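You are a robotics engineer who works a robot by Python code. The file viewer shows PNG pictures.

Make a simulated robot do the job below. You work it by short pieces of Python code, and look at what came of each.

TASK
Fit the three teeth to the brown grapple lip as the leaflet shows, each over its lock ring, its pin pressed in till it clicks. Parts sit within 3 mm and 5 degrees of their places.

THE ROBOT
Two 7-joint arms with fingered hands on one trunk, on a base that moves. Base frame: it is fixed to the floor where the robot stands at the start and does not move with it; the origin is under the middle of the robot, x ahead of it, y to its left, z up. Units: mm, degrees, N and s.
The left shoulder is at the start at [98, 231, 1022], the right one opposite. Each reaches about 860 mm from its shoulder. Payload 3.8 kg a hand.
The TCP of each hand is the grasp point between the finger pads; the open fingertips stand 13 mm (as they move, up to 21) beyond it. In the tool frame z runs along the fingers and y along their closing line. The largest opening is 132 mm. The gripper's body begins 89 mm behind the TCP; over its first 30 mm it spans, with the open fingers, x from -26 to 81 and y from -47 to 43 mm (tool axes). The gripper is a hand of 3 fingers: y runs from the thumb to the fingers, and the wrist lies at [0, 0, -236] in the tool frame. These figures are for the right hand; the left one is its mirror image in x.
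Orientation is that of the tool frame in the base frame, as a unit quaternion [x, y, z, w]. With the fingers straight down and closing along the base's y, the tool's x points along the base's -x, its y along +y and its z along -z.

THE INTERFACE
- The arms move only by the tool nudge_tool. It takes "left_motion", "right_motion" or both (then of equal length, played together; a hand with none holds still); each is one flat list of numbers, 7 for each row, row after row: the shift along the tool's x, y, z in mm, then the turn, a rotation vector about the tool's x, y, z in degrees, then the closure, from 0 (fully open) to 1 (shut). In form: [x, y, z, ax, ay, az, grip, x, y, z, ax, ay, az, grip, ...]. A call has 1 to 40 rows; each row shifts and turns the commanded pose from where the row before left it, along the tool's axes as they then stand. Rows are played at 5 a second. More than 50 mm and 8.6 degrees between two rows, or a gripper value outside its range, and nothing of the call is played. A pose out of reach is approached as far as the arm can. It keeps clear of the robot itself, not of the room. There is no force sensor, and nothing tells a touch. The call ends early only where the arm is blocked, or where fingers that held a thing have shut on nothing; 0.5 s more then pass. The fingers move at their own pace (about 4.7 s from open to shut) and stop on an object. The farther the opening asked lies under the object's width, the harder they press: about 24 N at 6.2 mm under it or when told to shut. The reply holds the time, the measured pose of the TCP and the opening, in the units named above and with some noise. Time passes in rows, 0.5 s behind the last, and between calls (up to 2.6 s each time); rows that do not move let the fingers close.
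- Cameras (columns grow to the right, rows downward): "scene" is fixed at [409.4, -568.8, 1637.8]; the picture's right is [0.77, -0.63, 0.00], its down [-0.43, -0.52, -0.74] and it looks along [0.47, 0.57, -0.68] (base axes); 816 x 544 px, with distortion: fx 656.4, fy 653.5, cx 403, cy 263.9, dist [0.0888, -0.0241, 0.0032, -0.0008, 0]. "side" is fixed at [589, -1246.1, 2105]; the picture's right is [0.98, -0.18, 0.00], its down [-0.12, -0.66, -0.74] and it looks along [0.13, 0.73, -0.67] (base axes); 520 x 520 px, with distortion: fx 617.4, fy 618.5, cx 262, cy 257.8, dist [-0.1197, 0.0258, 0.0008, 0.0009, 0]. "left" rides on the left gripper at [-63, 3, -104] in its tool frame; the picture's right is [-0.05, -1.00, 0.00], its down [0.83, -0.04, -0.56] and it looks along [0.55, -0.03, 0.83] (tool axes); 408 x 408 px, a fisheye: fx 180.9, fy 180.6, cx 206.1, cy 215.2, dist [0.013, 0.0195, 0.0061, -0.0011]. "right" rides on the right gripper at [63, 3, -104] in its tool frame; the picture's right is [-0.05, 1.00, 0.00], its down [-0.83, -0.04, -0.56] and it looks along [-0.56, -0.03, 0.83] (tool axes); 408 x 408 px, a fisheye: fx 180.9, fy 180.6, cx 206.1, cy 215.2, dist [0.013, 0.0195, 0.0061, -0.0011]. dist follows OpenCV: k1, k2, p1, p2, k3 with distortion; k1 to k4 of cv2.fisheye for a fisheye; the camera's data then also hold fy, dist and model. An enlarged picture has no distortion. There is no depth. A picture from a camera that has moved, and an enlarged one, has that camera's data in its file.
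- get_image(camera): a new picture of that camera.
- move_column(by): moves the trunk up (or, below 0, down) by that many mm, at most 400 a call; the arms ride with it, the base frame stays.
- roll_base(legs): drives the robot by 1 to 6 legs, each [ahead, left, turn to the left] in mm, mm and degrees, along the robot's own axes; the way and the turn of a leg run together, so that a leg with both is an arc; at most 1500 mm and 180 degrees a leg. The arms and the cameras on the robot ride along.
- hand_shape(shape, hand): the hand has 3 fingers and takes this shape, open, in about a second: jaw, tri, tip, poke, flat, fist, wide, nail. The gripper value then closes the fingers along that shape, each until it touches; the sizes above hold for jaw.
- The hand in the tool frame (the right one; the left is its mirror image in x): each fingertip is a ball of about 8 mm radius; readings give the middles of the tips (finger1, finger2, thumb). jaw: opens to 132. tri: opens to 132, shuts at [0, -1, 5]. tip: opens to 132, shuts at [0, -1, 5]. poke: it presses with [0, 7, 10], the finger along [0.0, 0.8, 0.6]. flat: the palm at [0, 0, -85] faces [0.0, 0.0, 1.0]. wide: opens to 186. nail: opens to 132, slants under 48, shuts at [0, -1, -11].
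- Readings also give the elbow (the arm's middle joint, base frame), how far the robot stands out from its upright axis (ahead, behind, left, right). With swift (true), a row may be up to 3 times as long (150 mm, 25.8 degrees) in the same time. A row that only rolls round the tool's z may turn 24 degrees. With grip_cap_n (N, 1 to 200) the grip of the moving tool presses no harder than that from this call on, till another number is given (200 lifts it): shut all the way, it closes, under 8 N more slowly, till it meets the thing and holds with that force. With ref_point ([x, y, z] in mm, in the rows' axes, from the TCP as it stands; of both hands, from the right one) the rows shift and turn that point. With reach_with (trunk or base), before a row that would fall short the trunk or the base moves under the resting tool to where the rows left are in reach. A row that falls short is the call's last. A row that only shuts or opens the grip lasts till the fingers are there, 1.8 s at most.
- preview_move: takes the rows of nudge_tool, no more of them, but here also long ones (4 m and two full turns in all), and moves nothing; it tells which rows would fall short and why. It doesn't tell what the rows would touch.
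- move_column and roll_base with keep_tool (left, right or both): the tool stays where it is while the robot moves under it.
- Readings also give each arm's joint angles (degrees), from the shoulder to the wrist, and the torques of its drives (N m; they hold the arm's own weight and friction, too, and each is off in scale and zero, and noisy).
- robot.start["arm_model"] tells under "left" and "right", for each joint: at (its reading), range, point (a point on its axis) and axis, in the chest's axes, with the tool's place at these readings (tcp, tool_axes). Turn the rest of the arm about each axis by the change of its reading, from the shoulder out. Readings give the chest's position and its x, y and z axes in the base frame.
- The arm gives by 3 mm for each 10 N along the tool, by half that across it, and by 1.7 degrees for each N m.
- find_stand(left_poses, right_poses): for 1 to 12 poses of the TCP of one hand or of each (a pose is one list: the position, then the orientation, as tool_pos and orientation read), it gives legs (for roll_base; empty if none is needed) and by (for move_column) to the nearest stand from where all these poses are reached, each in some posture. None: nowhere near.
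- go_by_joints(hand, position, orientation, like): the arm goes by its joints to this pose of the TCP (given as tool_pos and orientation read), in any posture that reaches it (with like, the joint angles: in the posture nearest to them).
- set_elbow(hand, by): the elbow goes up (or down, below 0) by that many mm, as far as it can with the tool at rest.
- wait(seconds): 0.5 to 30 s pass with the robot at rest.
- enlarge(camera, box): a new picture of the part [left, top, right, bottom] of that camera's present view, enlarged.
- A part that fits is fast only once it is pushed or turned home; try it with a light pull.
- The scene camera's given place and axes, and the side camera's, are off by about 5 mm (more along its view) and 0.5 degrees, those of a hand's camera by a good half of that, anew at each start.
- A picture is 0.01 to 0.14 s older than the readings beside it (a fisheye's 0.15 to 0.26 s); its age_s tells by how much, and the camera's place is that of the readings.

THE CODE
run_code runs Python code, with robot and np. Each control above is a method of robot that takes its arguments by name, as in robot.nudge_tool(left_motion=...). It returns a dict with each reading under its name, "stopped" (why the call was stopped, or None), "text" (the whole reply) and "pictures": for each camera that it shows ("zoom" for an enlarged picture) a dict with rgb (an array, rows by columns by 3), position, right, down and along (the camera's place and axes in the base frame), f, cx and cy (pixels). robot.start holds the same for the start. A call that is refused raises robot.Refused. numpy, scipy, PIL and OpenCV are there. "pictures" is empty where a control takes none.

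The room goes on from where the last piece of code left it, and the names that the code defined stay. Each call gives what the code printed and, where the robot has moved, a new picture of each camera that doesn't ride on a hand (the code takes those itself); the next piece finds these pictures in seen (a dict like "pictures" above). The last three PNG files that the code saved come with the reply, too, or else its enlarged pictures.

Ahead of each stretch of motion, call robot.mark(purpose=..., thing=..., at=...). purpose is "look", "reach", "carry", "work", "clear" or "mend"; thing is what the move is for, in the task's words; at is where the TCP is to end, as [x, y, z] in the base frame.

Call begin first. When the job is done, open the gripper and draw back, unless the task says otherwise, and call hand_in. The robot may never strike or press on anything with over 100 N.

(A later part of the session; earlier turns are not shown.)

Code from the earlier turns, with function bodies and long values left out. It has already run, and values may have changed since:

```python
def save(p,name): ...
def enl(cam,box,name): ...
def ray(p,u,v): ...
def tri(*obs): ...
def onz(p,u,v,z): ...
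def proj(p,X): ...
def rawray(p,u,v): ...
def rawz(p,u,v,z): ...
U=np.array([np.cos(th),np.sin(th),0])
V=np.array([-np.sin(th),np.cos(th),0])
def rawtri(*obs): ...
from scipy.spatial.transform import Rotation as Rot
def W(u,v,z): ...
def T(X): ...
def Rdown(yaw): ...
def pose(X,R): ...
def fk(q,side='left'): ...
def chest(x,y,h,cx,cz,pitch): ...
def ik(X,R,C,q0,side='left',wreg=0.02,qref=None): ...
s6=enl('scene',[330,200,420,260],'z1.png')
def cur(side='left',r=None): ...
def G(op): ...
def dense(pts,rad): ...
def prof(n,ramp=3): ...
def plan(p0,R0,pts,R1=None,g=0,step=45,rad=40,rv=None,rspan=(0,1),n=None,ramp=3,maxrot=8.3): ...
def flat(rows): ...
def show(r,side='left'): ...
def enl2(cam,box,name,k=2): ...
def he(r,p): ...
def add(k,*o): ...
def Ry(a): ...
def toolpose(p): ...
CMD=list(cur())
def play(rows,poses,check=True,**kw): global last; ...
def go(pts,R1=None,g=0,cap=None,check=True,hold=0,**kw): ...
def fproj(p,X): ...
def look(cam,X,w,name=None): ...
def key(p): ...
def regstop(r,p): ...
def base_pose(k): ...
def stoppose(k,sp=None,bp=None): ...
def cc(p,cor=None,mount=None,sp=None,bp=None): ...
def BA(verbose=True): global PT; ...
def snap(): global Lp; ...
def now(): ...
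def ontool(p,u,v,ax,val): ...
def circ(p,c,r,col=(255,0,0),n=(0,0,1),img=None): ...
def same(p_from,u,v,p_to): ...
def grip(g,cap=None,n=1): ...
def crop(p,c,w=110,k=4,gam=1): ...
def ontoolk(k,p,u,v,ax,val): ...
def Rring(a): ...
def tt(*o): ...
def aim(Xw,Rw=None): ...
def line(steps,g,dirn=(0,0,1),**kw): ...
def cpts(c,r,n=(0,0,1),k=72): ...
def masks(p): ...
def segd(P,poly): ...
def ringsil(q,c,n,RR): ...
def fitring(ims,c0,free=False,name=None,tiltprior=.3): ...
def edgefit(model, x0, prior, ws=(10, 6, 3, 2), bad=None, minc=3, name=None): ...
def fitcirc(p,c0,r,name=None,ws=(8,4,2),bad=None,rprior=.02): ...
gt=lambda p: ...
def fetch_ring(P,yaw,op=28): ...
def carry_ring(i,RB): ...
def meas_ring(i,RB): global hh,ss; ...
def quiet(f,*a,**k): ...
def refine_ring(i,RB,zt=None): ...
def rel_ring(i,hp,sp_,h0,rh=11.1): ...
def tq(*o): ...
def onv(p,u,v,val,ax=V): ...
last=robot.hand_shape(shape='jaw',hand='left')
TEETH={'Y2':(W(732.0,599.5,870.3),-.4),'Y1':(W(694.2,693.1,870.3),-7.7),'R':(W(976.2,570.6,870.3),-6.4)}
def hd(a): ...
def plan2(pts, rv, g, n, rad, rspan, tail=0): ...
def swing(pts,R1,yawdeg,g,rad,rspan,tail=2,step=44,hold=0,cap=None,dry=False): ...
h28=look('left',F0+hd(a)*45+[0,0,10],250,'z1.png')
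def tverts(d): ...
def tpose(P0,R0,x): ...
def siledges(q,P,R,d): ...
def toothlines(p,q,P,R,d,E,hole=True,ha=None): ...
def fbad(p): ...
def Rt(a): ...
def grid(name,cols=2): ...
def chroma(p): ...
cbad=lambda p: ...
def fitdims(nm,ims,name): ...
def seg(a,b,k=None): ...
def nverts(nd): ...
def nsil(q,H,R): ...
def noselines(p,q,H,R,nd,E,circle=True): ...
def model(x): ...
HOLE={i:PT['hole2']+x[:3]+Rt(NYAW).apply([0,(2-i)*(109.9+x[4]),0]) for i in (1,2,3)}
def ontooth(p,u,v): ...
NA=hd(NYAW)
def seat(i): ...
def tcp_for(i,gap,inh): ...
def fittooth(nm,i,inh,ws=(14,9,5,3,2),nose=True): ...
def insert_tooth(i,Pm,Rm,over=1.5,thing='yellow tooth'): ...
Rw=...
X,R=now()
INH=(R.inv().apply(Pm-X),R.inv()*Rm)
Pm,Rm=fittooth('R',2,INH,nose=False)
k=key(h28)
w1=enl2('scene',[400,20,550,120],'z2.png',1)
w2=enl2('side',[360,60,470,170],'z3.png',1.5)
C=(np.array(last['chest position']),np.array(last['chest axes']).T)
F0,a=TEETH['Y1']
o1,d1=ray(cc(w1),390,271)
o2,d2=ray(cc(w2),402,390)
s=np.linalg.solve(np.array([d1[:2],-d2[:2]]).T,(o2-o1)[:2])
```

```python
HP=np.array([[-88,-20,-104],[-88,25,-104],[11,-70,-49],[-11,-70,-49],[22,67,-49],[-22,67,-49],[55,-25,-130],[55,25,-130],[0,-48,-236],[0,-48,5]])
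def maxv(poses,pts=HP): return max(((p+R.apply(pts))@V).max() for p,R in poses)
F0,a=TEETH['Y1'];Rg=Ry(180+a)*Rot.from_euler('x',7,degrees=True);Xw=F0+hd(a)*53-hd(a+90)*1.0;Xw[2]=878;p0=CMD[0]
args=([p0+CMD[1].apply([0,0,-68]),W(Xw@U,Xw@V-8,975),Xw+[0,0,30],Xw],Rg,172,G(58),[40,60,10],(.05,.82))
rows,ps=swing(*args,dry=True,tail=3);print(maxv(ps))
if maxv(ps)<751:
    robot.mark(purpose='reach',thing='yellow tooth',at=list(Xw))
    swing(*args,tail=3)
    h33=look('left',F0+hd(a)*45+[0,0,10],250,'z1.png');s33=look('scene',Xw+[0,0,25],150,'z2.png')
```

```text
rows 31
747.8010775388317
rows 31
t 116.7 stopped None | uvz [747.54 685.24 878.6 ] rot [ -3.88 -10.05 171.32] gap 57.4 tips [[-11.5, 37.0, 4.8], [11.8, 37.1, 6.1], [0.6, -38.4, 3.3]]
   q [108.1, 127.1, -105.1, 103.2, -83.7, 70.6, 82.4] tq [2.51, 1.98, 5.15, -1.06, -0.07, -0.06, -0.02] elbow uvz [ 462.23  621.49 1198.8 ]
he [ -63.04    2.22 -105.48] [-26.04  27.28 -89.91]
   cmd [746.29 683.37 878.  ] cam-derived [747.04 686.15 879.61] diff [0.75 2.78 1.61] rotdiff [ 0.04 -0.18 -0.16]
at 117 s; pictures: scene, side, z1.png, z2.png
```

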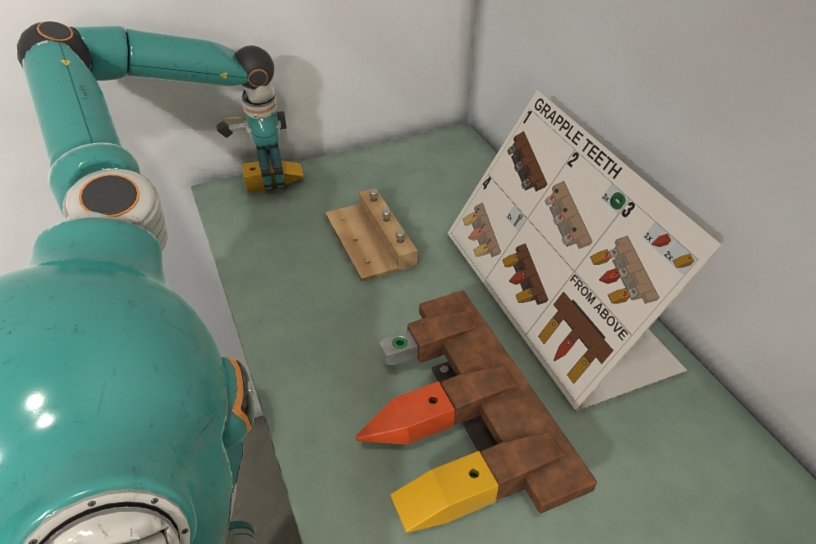

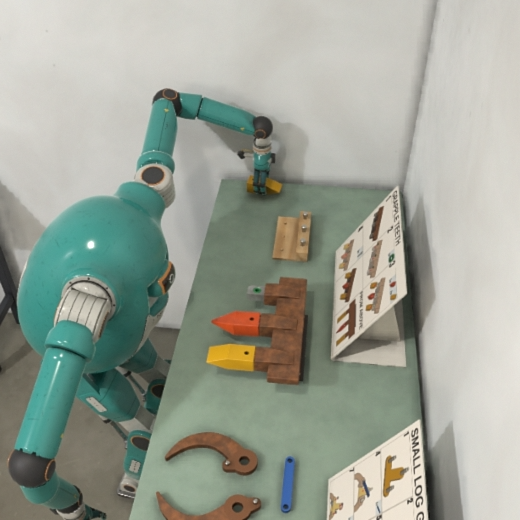

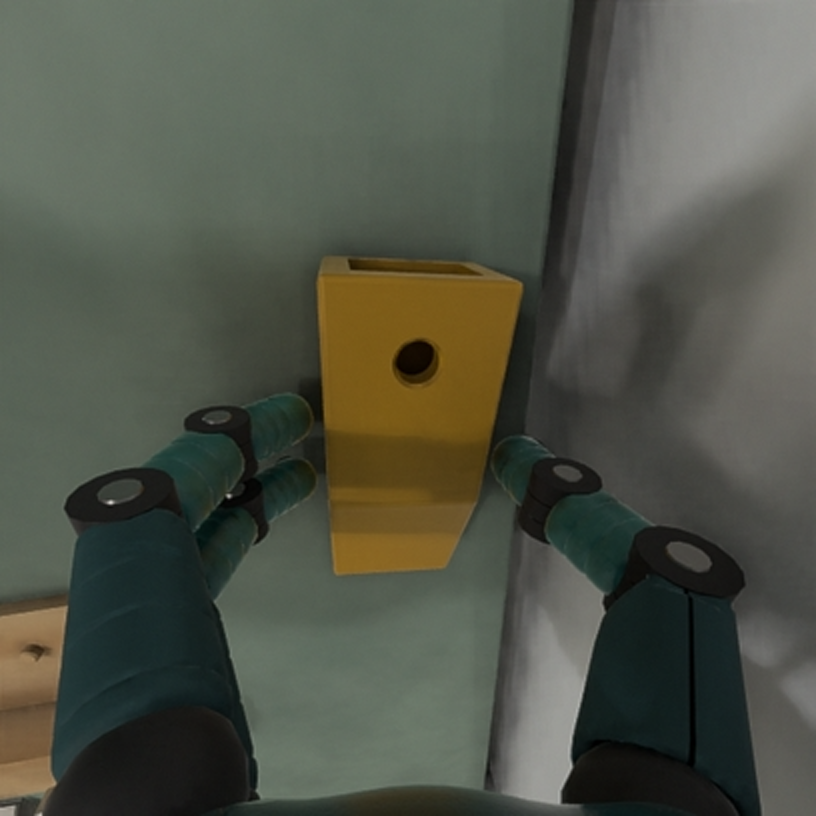

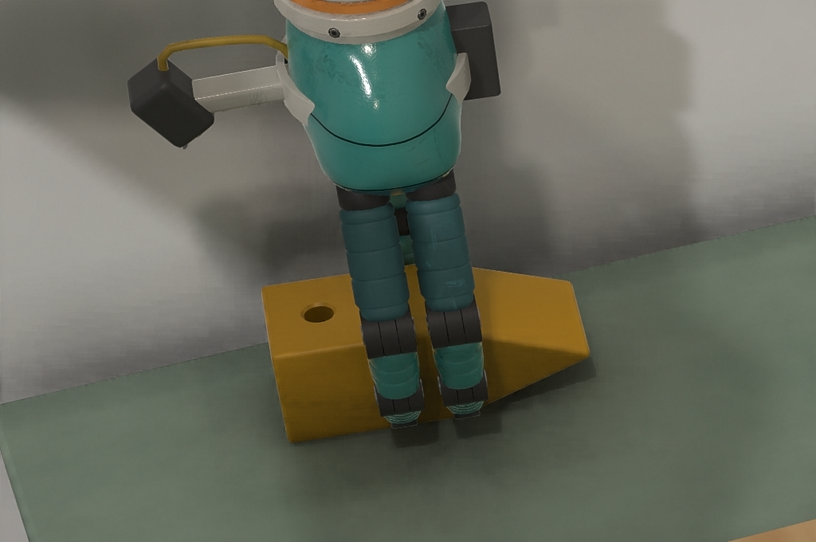

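```python
grip(1)
INH=(np.array([-54,1.5,9.0]),Rg.inv()*Rt(a))
if 41<last['left_finger_gap']<47:
    Xw,Rw=tcp_for(1,11,INH);Xw=Xw+W(0,-1.2,.5);p0=CMD[0]
    args=([p0+W(0,-12,85),[Xw[0],Xw[1],975],Xw],Rw,-172,1,[65,35],(.15,.92))
    rows,ps=swing(*args,dry=True);print(maxv(ps))
    if maxv(ps)<751:
        robot.mark(purpose='carry',thing='yellow tooth',at=list(Xw))
        swing(*args,hold=2)
        Pm,Rm=fittooth('Y1',1,INH,ws=(20,14,9,5,3,2))
```

```text
t 118.0 stopped None | uvz [747.49 685.43 878.4 ] rot [ -3.81  -9.53 171.24] gap 43.3 tips [[-13.0, 30.2, 5.1], [12.7, 30.1, 5.9], [-0.3, -29.6, 3.8]]
   q [108.1, 127.2, -105.1, 103.1, -83.5, 70.6, 82.3] tq [3.25, 1.61, 5.45, -1.38, -0.12, 0.05, -0.09] elbow uvz [ 462.23  621.49 1198.8 ]
he [ -63.9     3.81 -104.15] [-25.73  27.33 -90.13]
   cmd [746.29 683.37 878.  ] cam-derived [745.71 685.67 877.78] diff [-0.58  2.3  -0.22] rotdiff [-0.1  -0.03 -0.01]
rows 31
747.030976618804
rows 33
Traceback (most recent call last):
  File "code77", line 10, in <module>
    swing(*args,hold=2)
    ~~~~~^^^^^^^^^^^^^^
  File "code62", line 22, in swing
    play(rows,poses,True,**({'grip_cap_n':cap} if cap else {}))
    ~~~~^^^^^^^^^^^^^^^^^^^^^^^^^^^^^^^^^^^^^^^^^^^^^^^^^^^^^^^
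  File "code20", line 17, in play
    if 'every row' not in pv: raise Exception(pv)
                              ^^^^^^^^^^^^^^^^^^^
Exception: left hand would fall short: row 27, 28, 29 (row 27: joint 2 at its end (1 is at the shoulder); short by 13.0 mm and 2.0 degrees; another posture of the arm reaches the last pose; with reach_with the robot looks for a place from which the rows are in reach)
left fingertips at the last pose, as now bent (base frame): [[723.0, -57.0, 926.0], [700.0, -50.0, 926.0], [694.0, -111.0, 934.0]]
at 118 s; pictures: scene, side
```

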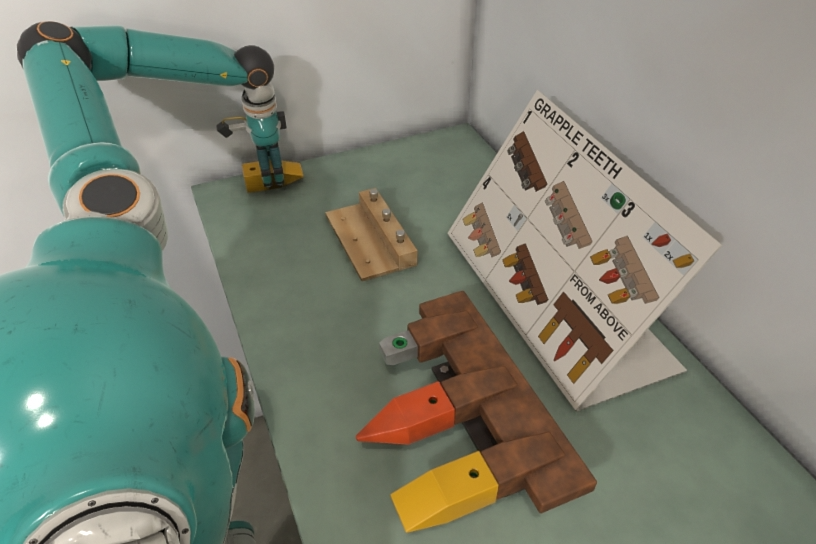

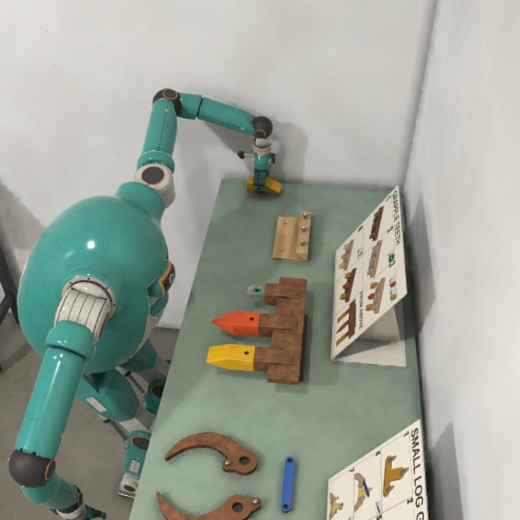

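```python
args=([p0+W(8,-12,95),W(830,330,995),[Xw[0],Xw[1],985],Xw],Rw,-172,1,[70,170,35],(.14,.92))
rows,ps=swing(*args,dry=True);print(maxv(ps))
q=np.array(last['left_joint angles'])
for i,(a_,b_) in enumerate(ps):
    q,e,pts=ik(a_,b_,C,q)
    if i>12 and i%2==0: print(T(a_).round(),q.round(),round(e,1))
if maxv(ps)<751:
    robot.mark(purpose='carry',thing='yellow tooth',at=list(Xw))
    swing(*args,hold=2)
    Pm,Rm=fittooth('Y1',1,INH,ws=(20,14,9,5,3,2))
```

```text
rows 30
747.0305998764778
[806. 391. 990.] [121. 107. -84. 129. -75.  85.  47.] 0.0
[803. 338. 991.] [122. 101. -83. 131. -73.  83.  39.] 0.0
[792. 286. 992.] [123.  93. -81. 133. -72.  82.  31.] 0.0
[772. 238. 991.] [124.  86. -80. 135. -70.  80.  24.] 0.0
[744. 192. 988.] [125.  78. -78. 137. -69.  79.  18.] 0.0
[716. 148. 986.] [126.  69. -76. 137. -68.  77.  12.] 0.0
[699. 120. 962.] [125.  61. -78. 138. -73.  75.  17.] 0.0
[698. 119. 939.] [123.  60. -80. 139. -78.  73.  19.] 0.0
rows 32
t 124.6 stopped None | uvz [696.42 120.12 933.6 ] rot [-6.75  2.25 -0.43] gap 43.0 tips [[-13.0, 30.2, 5.1], [11.8, 30.5, 6.2], [-0.5, -28.5, 3.4]]
   q [125.0, 60.3, -81.9, 139.7, -77.4, 71.5, 18.6] tq [14.15, 3.03, 6.63, -2.2, -0.13, -0.45, -0.09] elbow uvz [ 765.34  434.57 1221.7 ]
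he [ -62.51    2.54 -104.86] [-25.82  27.3  -89.98]
   cmd [698.03 118.73 935.19] cam-derived [696.71 119.22 933.87] diff [-1.32  0.49 -1.32] rotdiff [-0.1   0.23 -0.19]
edgefit n 445 med 0.49
face-seat [-56.98   0.38  -0.49] rot err (roll,pitch,yaw) [-3.83  0.82  1.14] cam shift [0.76 1.23 3.16] in hand [-54.93   2.36   8.27]
at 125 s; pictures: scene, side, z1.png, z2.png, z3.png
```

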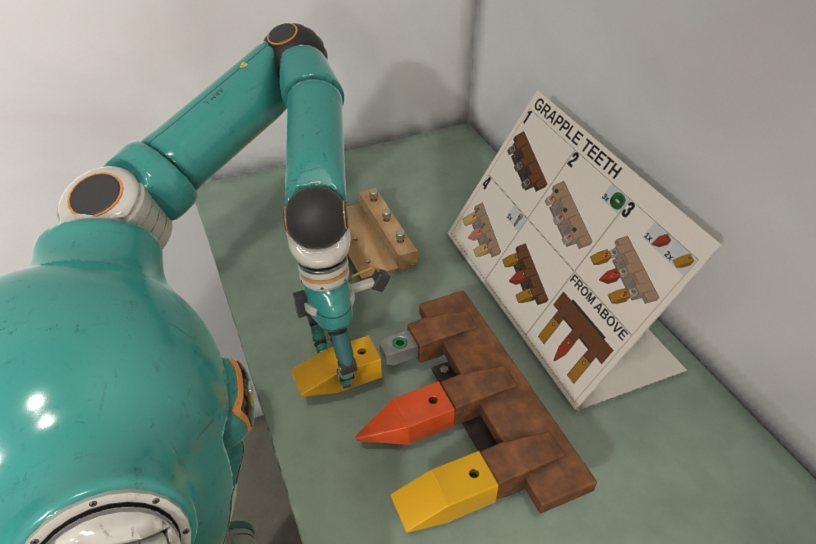

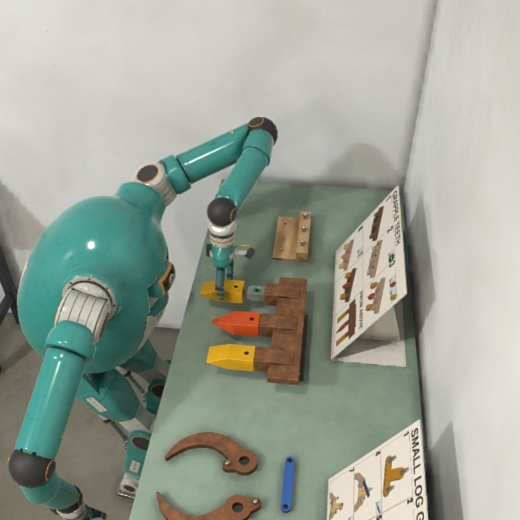

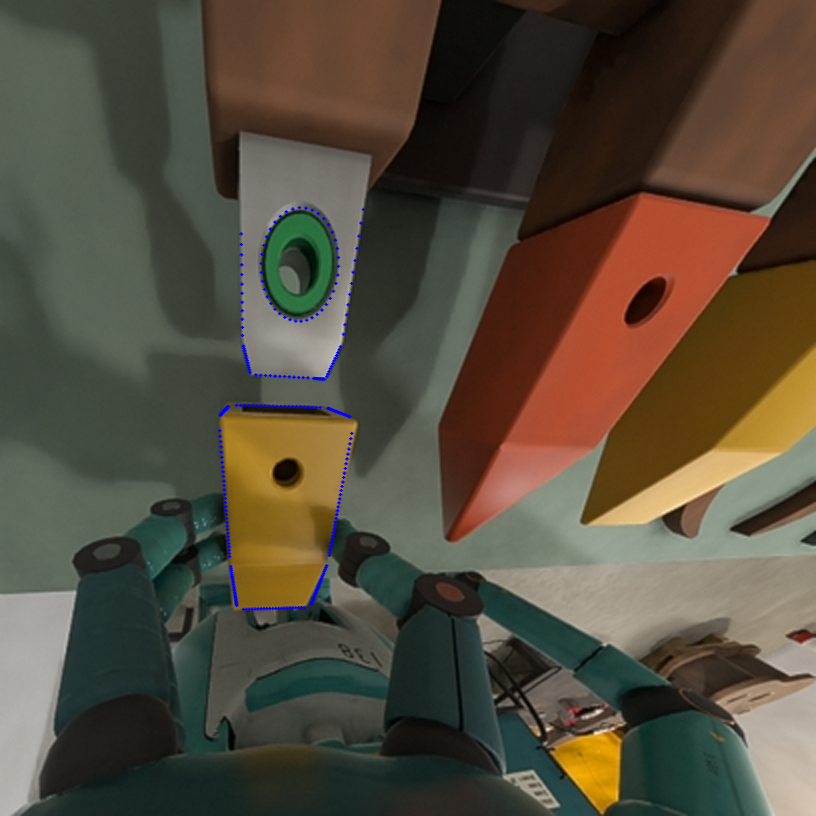

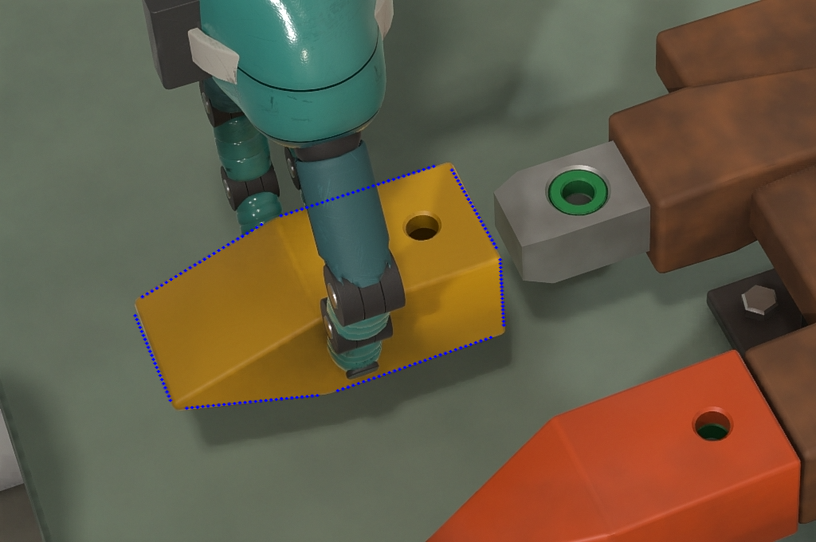

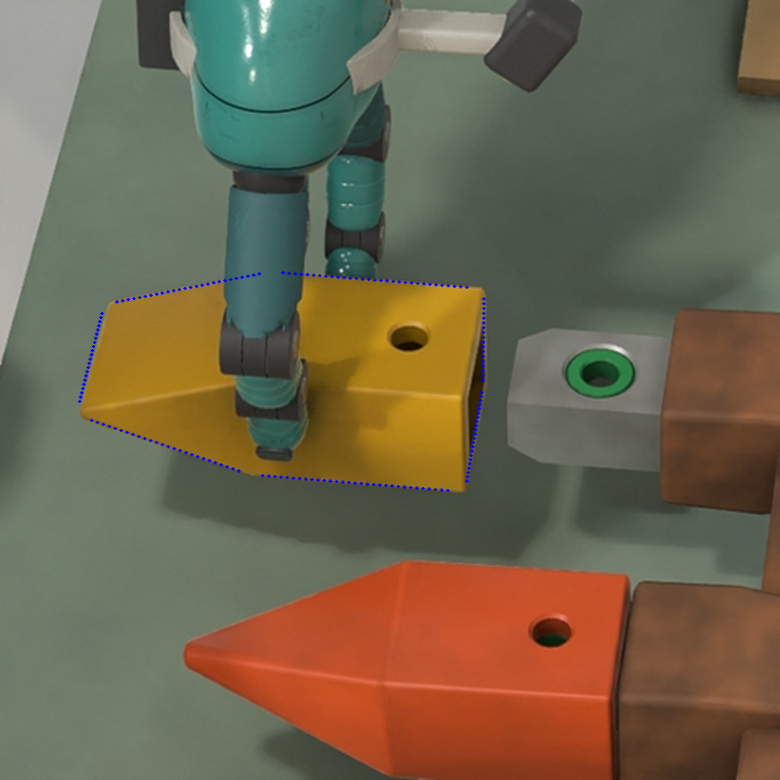

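```python
X,R=now()
for it in range(2):
    INH=(R.inv().apply(Pm-X),R.inv()*Rm);Pm,Rm=fittooth('Y1',1,INH,ws=(9,7,5,4,3,2))
```

```text
edgefit n 456 med 0.51
face-seat [-56.99  -0.1    0.12] rot err (roll,pitch,yaw) [-3.73  0.71  1.05] cam shift [0.68 0.67 1.41] in hand [-54.92   1.8    7.73]
edgefit n 454 med 0.51
face-seat [-57.03  -0.26   0.28] rot err (roll,pitch,yaw) [-3.48  0.46  0.8 ] cam shift [0.67 0.64 1.29] in hand [-54.88   1.63   7.58]
at 125 s; pictures: z1.png, z2.png, z3.png
```

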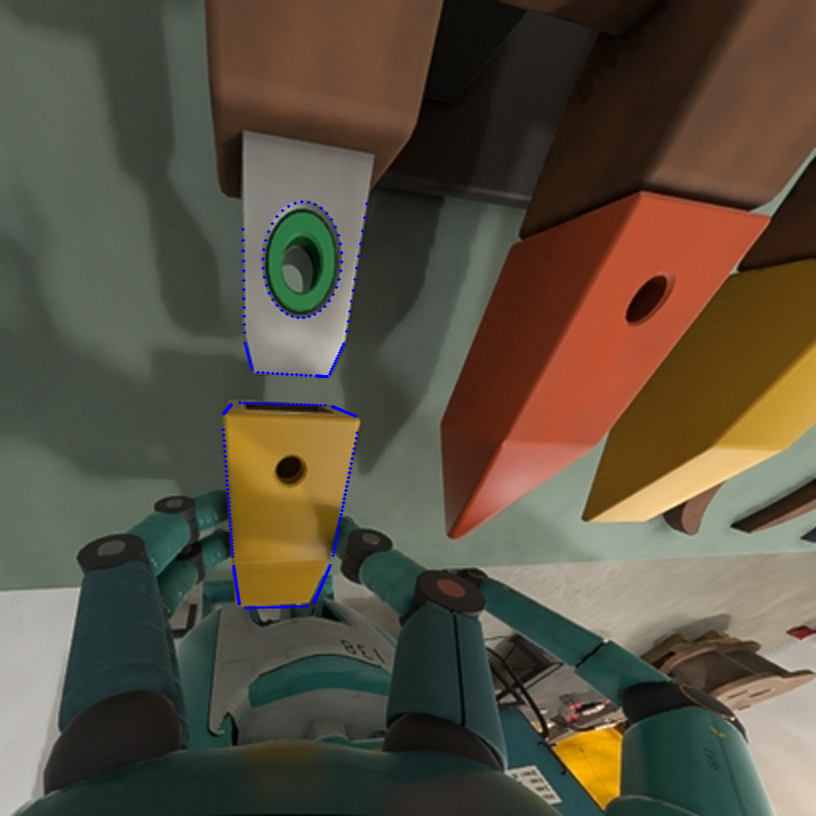

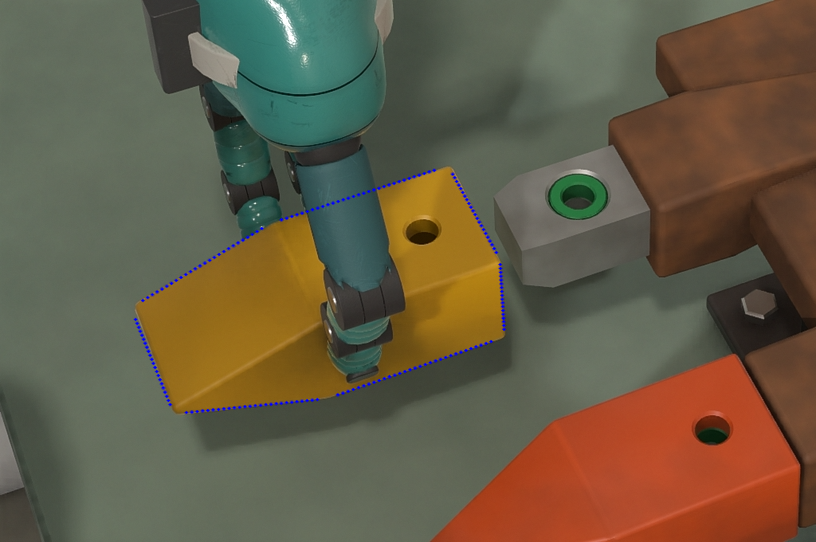

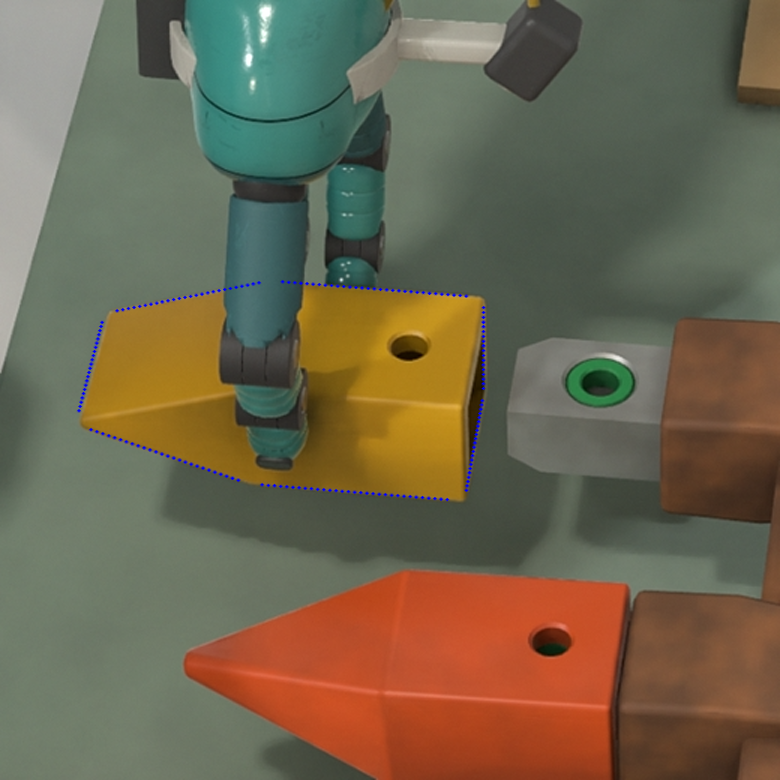

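```python
X,R=now();INH=(R.inv().apply(Pm-X),R.inv()*Rm)
insert_tooth(1,Pm,Rm,over=1.8)
Pm,Rm=fittooth('Y1',1,INH,nose=False)
```

```text
t 127.3 stopped None | uvz [755.9  120.63 934.4 ] rot [-3.39  0.6  -1.56] gap 42.6 tips [[-13.0, 30.2, 5.1], [11.8, 30.5, 6.2], [0.0, -30.3, 4.3]]
   q [123.3, 58.9, -83.1, 128.7, -76.7, 76.5, 7.2] tq [15.71, 5.17, 6.02, -3.27, -1.39, 0.77, -0.03] elbow uvz [ 767.89  428.02 1216.9 ]
he [ -60.74    2.35 -104.98] [-25.84  27.4  -90.03]
   cmd [756.8  118.99 934.45] cam-derived [754.3  119.47 934.81] diff [-2.51  0.48  0.36] rotdiff [ 0.03  0.05 -0.42]
edgefit n 407 med 0.37
face-seat [ 0.44 -1.    0.84] rot err (roll,pitch,yaw) [ 0.07 -0.37 -1.24] cam shift [ 1.32 -0.26  3.83] in hand [-53.94   0.78   8.56]
at 127 s; pictures: scene, side, z1.png, z2.png, z3.png
```

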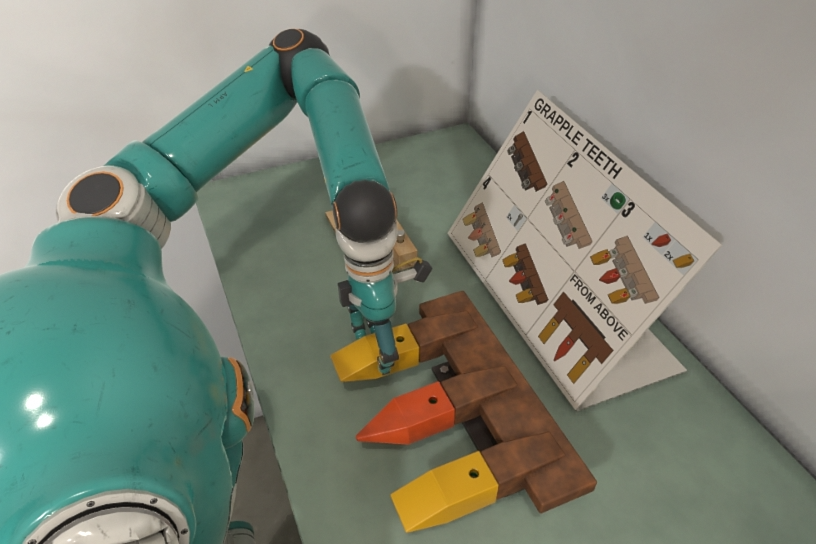

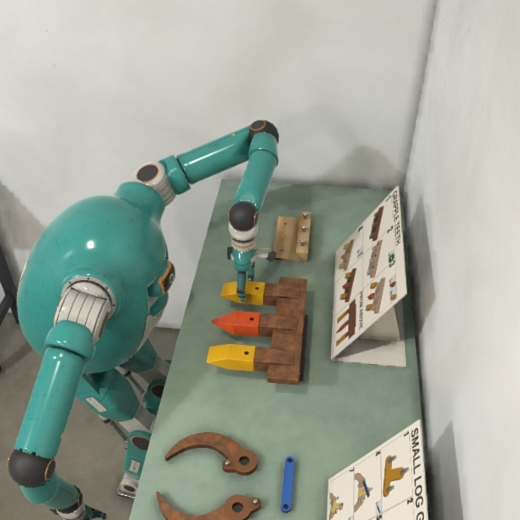

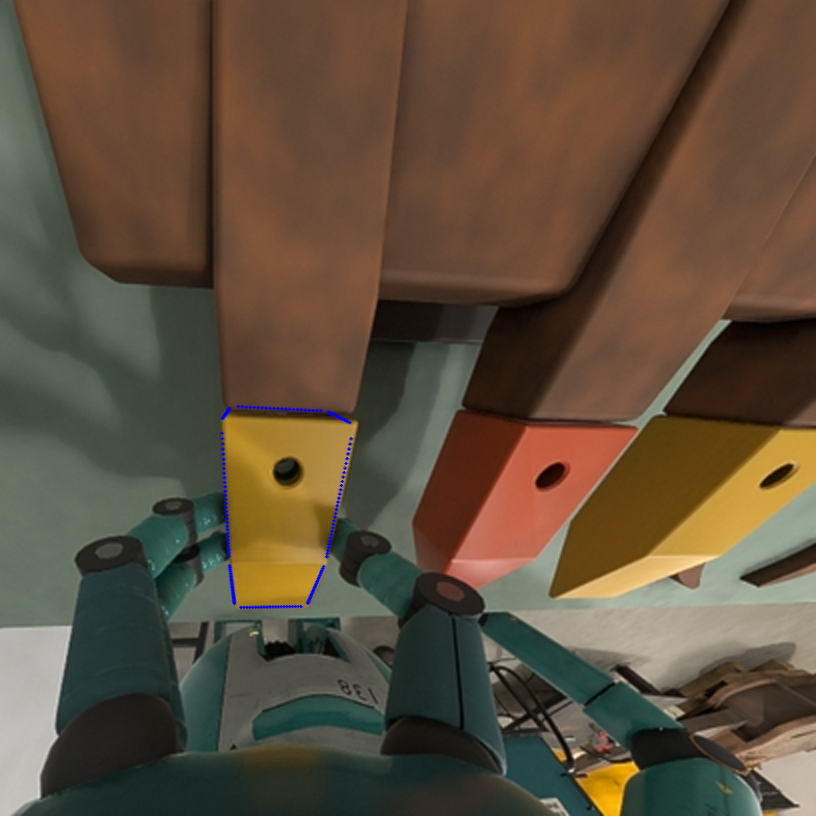

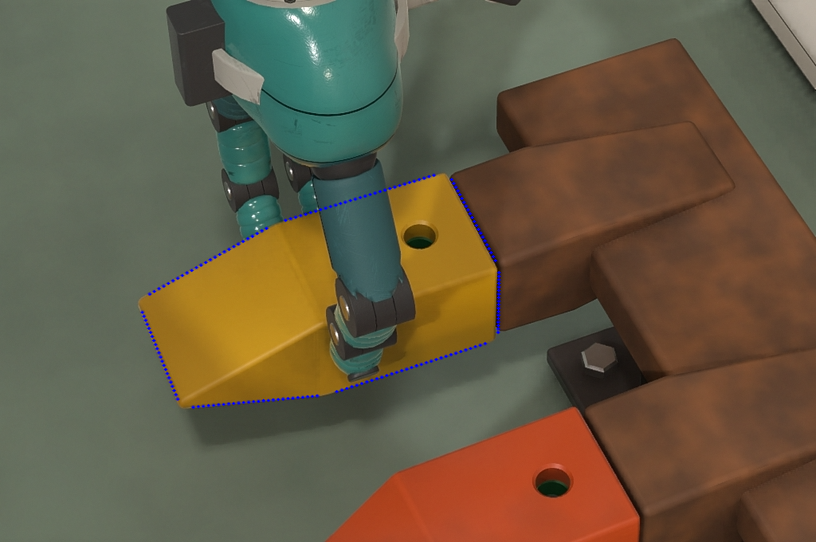

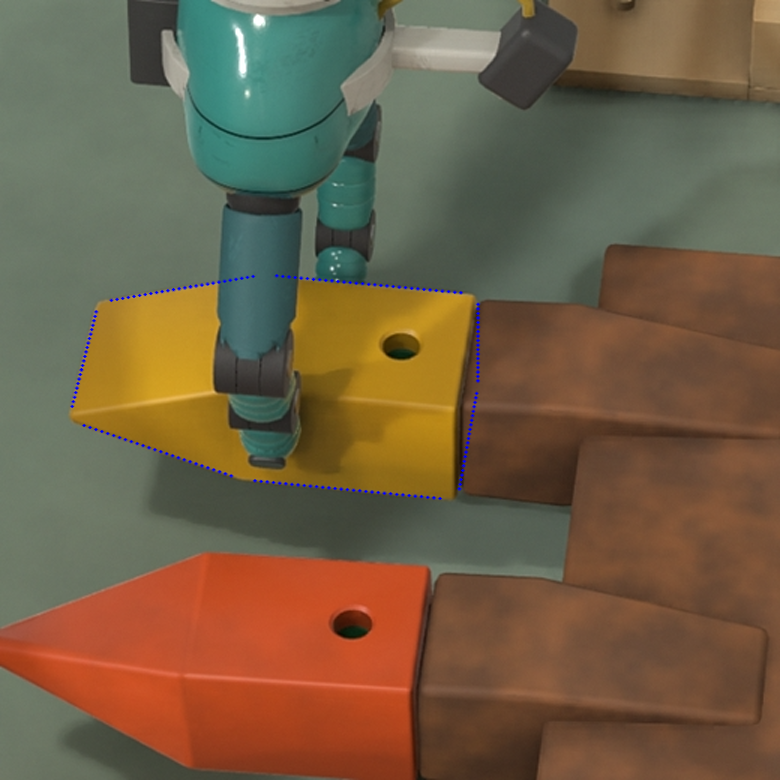

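```python
h34=look('left',HOLE[1]+[0,0,8]+NA*6,100,'z1.png')
def toothhole(i,name=None):
    s_=look('scene',HOLE[i]+[0,0,8],70);d_=look('side',HOLE[i]+[0,0,8],40)
    a,r1=quiet(fitcirc,s_,HOLE[i]+[0,0,6.5],5.4,name,ws=(6,4,2),rprior=.3);b,r2=quiet(fitcirc,d_,HOLE[i]+[0,0,6.5],5.4,None,ws=(6,4,2),rprior=.3)
    print(i,'scene',T(a-HOLE[i]),round(r1,2),'side',T(b-HOLE[i]),round(r2,2));return (a+b)/2
for i in (3,2,1): toothhole(i,'z2.png')
```

```text
3 scene [ 0.37 -0.18  6.5 ] 5.54 side [ 0.22 -0.09  6.5 ] 5.51
2 scene [-0.57 -0.28  6.5 ] 5.54 side [-0.73 -0.09  6.5 ] 5.48
1 scene [ 0.1  -0.21  6.5 ] 5.55 side [ 0.17 -0.17  6.5 ] 5.54
at 127 s; pictures: z1.png, z2.png
```

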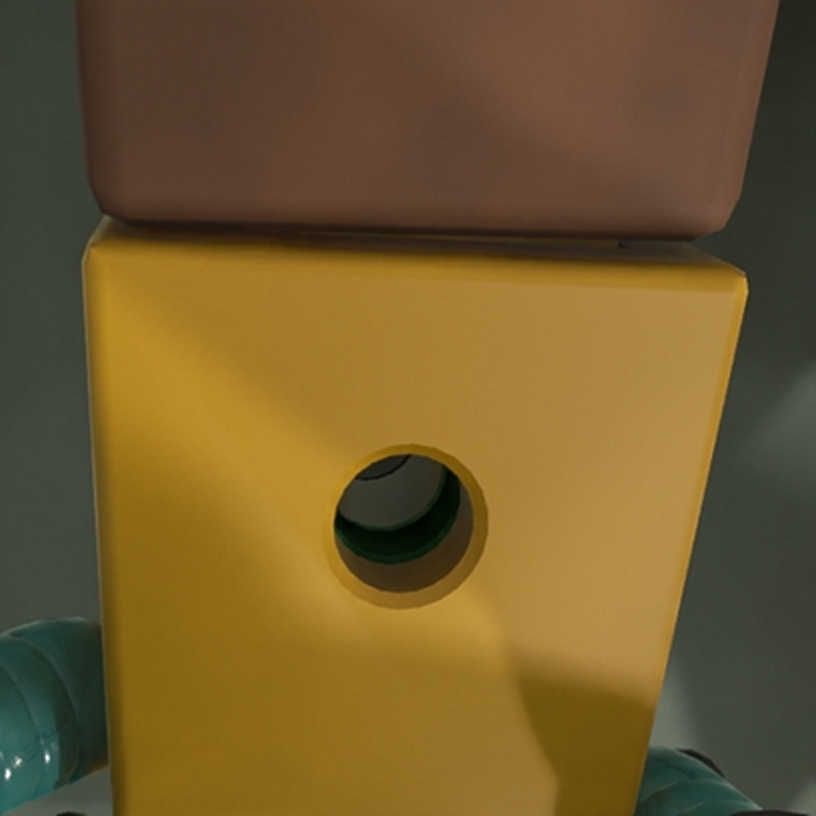

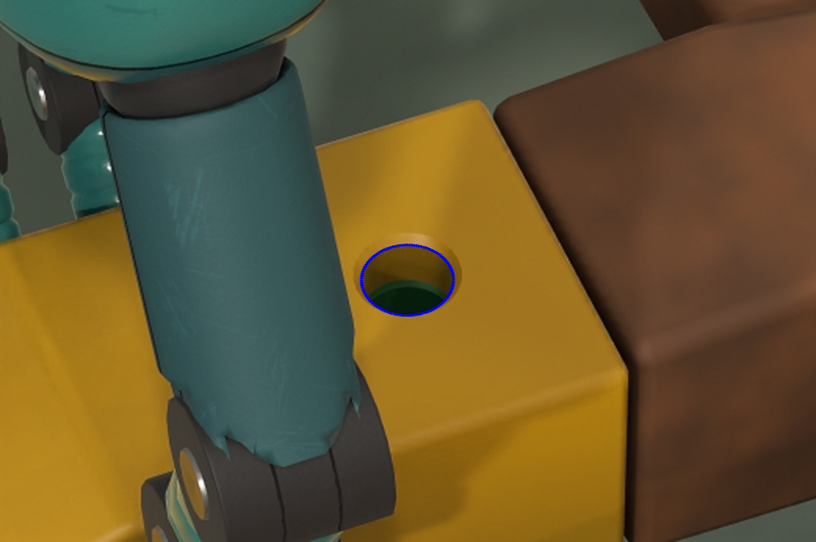

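```python
for k in ('pin1','pin2','pin3'): print(k,T(PT[k]),'block',PT['blkBL'][2])
im=s6['rgb'].copy()
for k in ('pin2','pin3'):
    circ(s6,PT[k]-[0,0,1],8,img=im);circ(s6,PT[k]-[0,0,12],8,(0,0,255),img=im)
save(im,'z3.png')
robot.mark(purpose='clear',thing='yellow tooth',at=list(CMD[0]))
grip(G(58))
def fetch_pin(P,rise,op0,op=28):
    Rw=Ry(22);Xw=P-Rw.apply([-.5,2.0,0])+W(-.7,-.5,0);Xw[2]=P[2]-5.5+5.5
    robot.mark(purpose='reach',thing='pin',at=list(Xw));p0=CMD[0];yaw=np.degrees((Rw*CMD[1].inv()).as_rotvec()[2])
    swing([p0+[0,0,rise],[Xw[0],Xw[1],985],Xw],Rw,yaw,lambda f:G(op0 if f<.13 else op),[35,50],(.12,.85),step=40,tail=3,hold=1)
fetch_pin(PT['pin3'],68,58)
h35=look('left',PT['pin3'],110,'z1.png');s35=look('scene',PT['pin3'],70,'z2.png')
```

```text
pin1 [898.59 504.59 905.  ] block 885.9171163433352
pin2 [898.22 439.47 905.03] block 885.9171163433352
pin3 [897.9  374.26 905.09] block 885.9171163433352
t 128.5 stopped None | uvz [756.88 121.54 934.7 ] rot [-3.42  0.38 -1.45] gap 57.3 tips [[-11.5, 37.1, 5.2], [11.6, 36.2, 6.8], [0.0, -37.4, 3.8]]
   q [123.2, 59.0, -83.2, 128.6, -77.1, 76.6, 7.2] tq [13.16, 2.27, 4.64, -0.77, 0.07, -0.07, -0.03] elbow uvz [ 766.87  430.43 1215.9 ]
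he [ -62.2     3.98 -105.12] [-25.95  27.43 -90.09]
   cmd [756.8  118.99 934.45] cam-derived [756.64 122.04 935.23] diff [-0.16  3.05  0.78] rotdiff [ 0.08 -0.12 -0.25]
rows 16
t 132.0 stopped None | uvz [897.32 372.92 906.5 ] rot [-0.16 -0.33 21.79] gap 28.4 tips [[-12.3, 21.7, 5.3], [12.3, 22.5, 5.8], [-0.2, -23.0, 3.8]]
   q [111.9, 87.8, -89.1, 107.1, -78.5, 79.5, -22.5] tq [11.23, 3.53, 5.34, -0.4, -0.05, -0.12, 0.01] elbow uvz [ 669.03  562.06 1192.  ]
he [ -63.04    4.52 -104.54] [-25.98  27.37 -89.94]
   cmd [897.48 371.72 905.09] cam-derived [897.43 374.23 906.47] diff [-0.05  2.51  1.38] rotdiff [-0.12 -0.24 -0.29]
at 132 s; pictures: scene, side, z3.png, z1.png, z2.png
```

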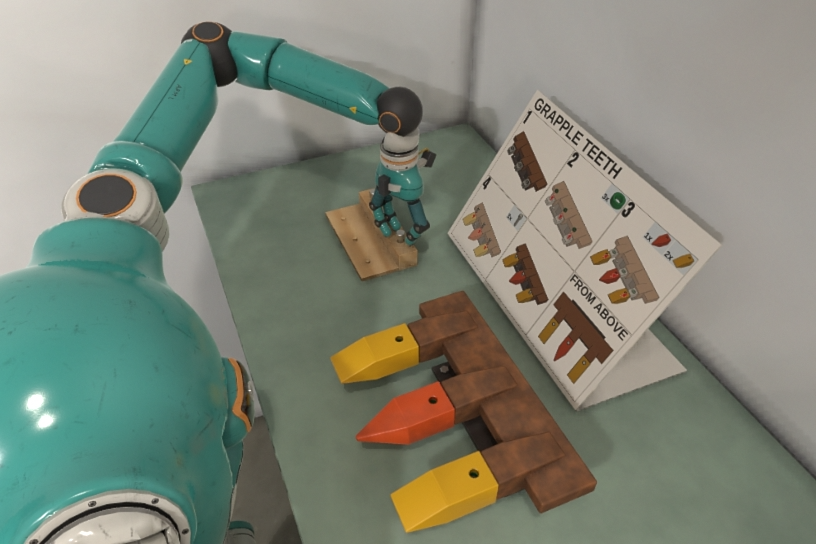

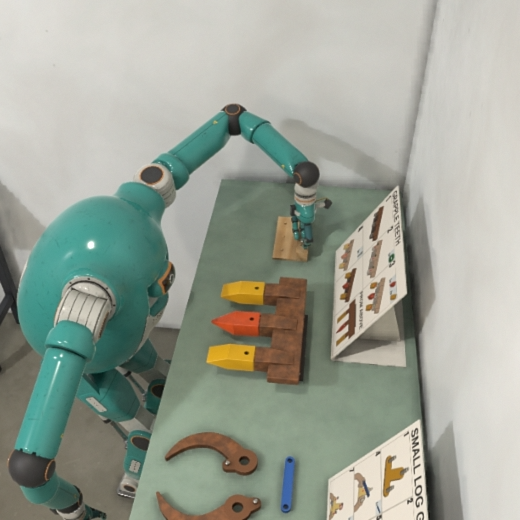

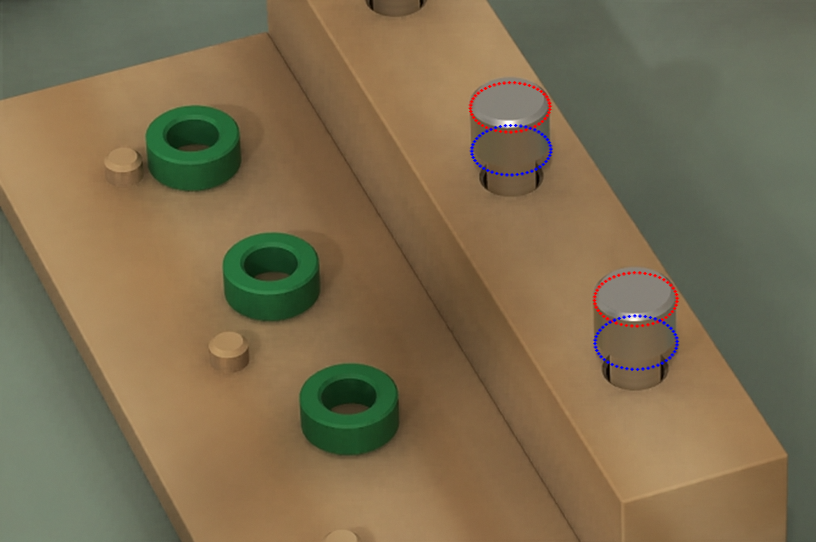

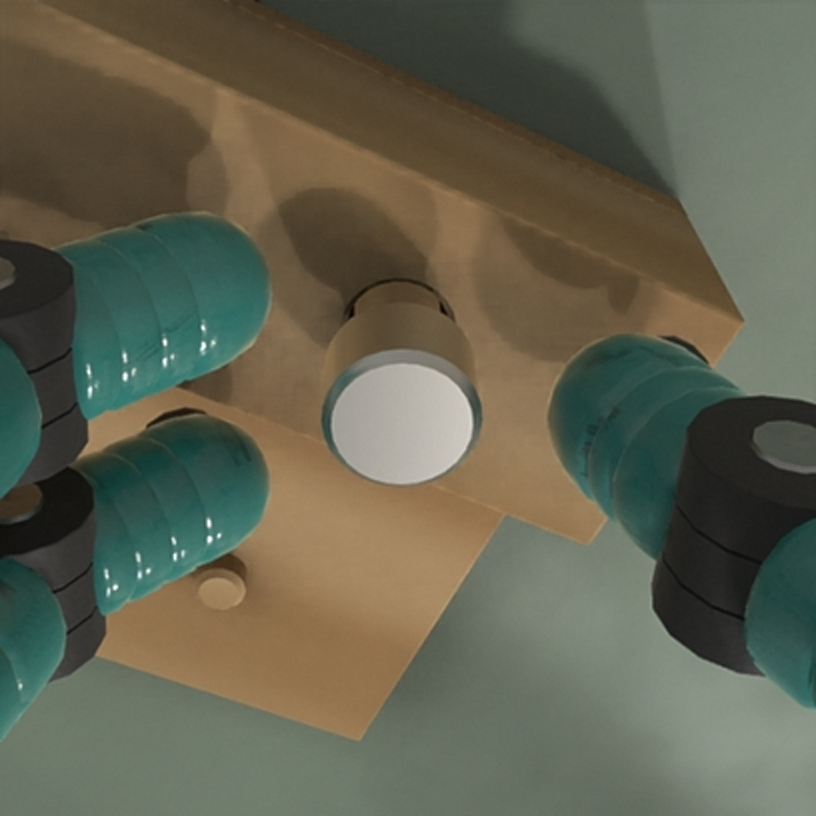

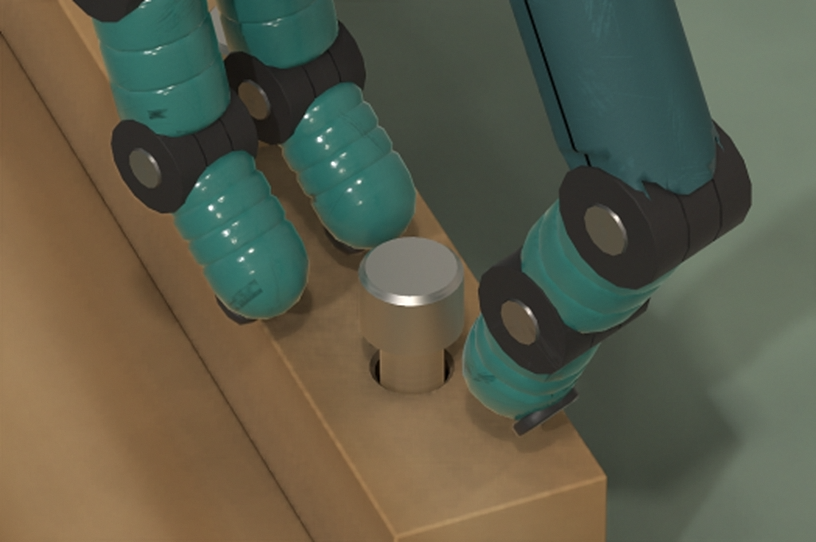

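```python
X,R=now();print(R.inv().apply(PT['pin3']-X),ontool(h35,402,423,2,1.4))
TH={i:toothhole(i) for i in (3,2,1)}
def take_pin(d):
    rows,ps=plan(CMD[0],CMD[1],[CMD[0]+d],g=G(28),n=1)
    play(np.vstack([rows,[0,0,0,0,0,0,1]]),ps,False,grip_cap_n=12)
def carry_pin(i,z,off=(-.5,2,0)):
    Rw=Ry(22);Xw=TH[i]-Rw.apply(off)+W(0,-1.2,0);Xw[2]=z;p0=CMD[0]
    robot.mark(purpose='carry',thing='pin',at=[Xw[0],Xw[1],960])
    r0=np.array([[*CMD[1].inv().apply([0,0,s]),0,0,0,1] for s in (4,9,13,16)])
    p1=p0+[0,0,42];P,s=dense([p1,[p0[0],p0[1],z+22],Xw+[0,0,22],Xw],[75,22])
    for n in range(6,40):
        w=np.array([min(1,(k+2.2)/4,(n-k-.4)/4) for k in range(n)]);
        if s[-1]/w.sum()<42: break
    pts=np.array([[np.interp(f*s[-1],s,P[:,j]) for j in range(3)] for f in np.cumsum(w)/w.sum()])
    r1=np.array([[*CMD[1].inv().apply(dd),0,0,0,1] for dd in np.diff(np.vstack([p1,pts]),axis=0)])
    play(np.vstack([r0,r1]+[[0,0,0,0,0,0,1]]*2),[(Xw,CMD[1])])
take_pin(CMD[1].apply([0,-1,1.5]))
if 4<last['left_finger_gap']<13:
    carry_pin(3,1006)
    X,R=now()
    h36=look('left',X+[0,0,-30],130,'z1.png');s36=look('scene',X+[0,0,-30],110,'z2.png');d36=look('side',X+[0,0,-30],46,'z3.png')
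```

```text
[-0.68  0.33  1.39] [0.27 0.53 1.4 ]
3 scene [ 0.37 -0.18  6.5 ] 5.54 side [ 0.23 -0.09  6.5 ] 5.51
2 scene [-0.58 -0.28  6.5 ] 5.54 side [-0.73 -0.09  6.5 ] 5.48
1 scene [-0.63  0.64  6.5 ] 5.55 side [-0.66  0.73  6.5 ] 5.48
t 133.8 stopped None | uvz [898.71 372.81 904.6 ] rot [-0.15 -0.21 21.79] gap 7.2 tips [[-12.0, 9.4, 4.3], [11.5, 9.1, 5.1], [-0.3, -13.6, 3.0]]
   q [111.7, 87.6, -89.1, 106.9, -78.6, 79.4, -22.4] tq [12.0, 3.18, 5.65, -0.62, 0.07, -0.08, -0.04] elbow uvz [ 674.2   563.27 1191.6 ]
he [ -61.29    4.18 -104.17] [-25.88  27.18 -89.98]
   cmd [897.86 370.79 903.59] cam-derived [897.61 373.37 904.01] diff [-0.25  2.58  0.42] rotdiff [-0.04 -0.3  -0.3 ]
t 138.3 stopped None | uvz [ 786.08 -101.28 1005.8 ] rot [ 0.23 -0.03 21.79] gap 5.9 tips [[-12.0, 9.4, 4.3], [11.0, 7.7, 5.4], [-0.1, -13.2, 4.6]]
   q [137.6, 18.5, -82.3, 77.2, -65.5, 87.1, 22.4] tq [15.18, 7.04, 4.92, -1.55, 0.02, -0.11, -0.01] elbow uvz [ 763.7   196.83 1246.6 ]
he [ -61.19    4.69 -103.37] [-25.94  27.2  -90.08]
   cmd [ 788.5  -103.21 1006.  ] cam-derived [ 784.66 -100.33 1004.48] diff [-3.84  2.89 -1.52] rotdiff [ 0.33 -0.01 -0.2 ]
at 138 s; pictures: scene, side, z1.png, z2.png, z3.png
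```

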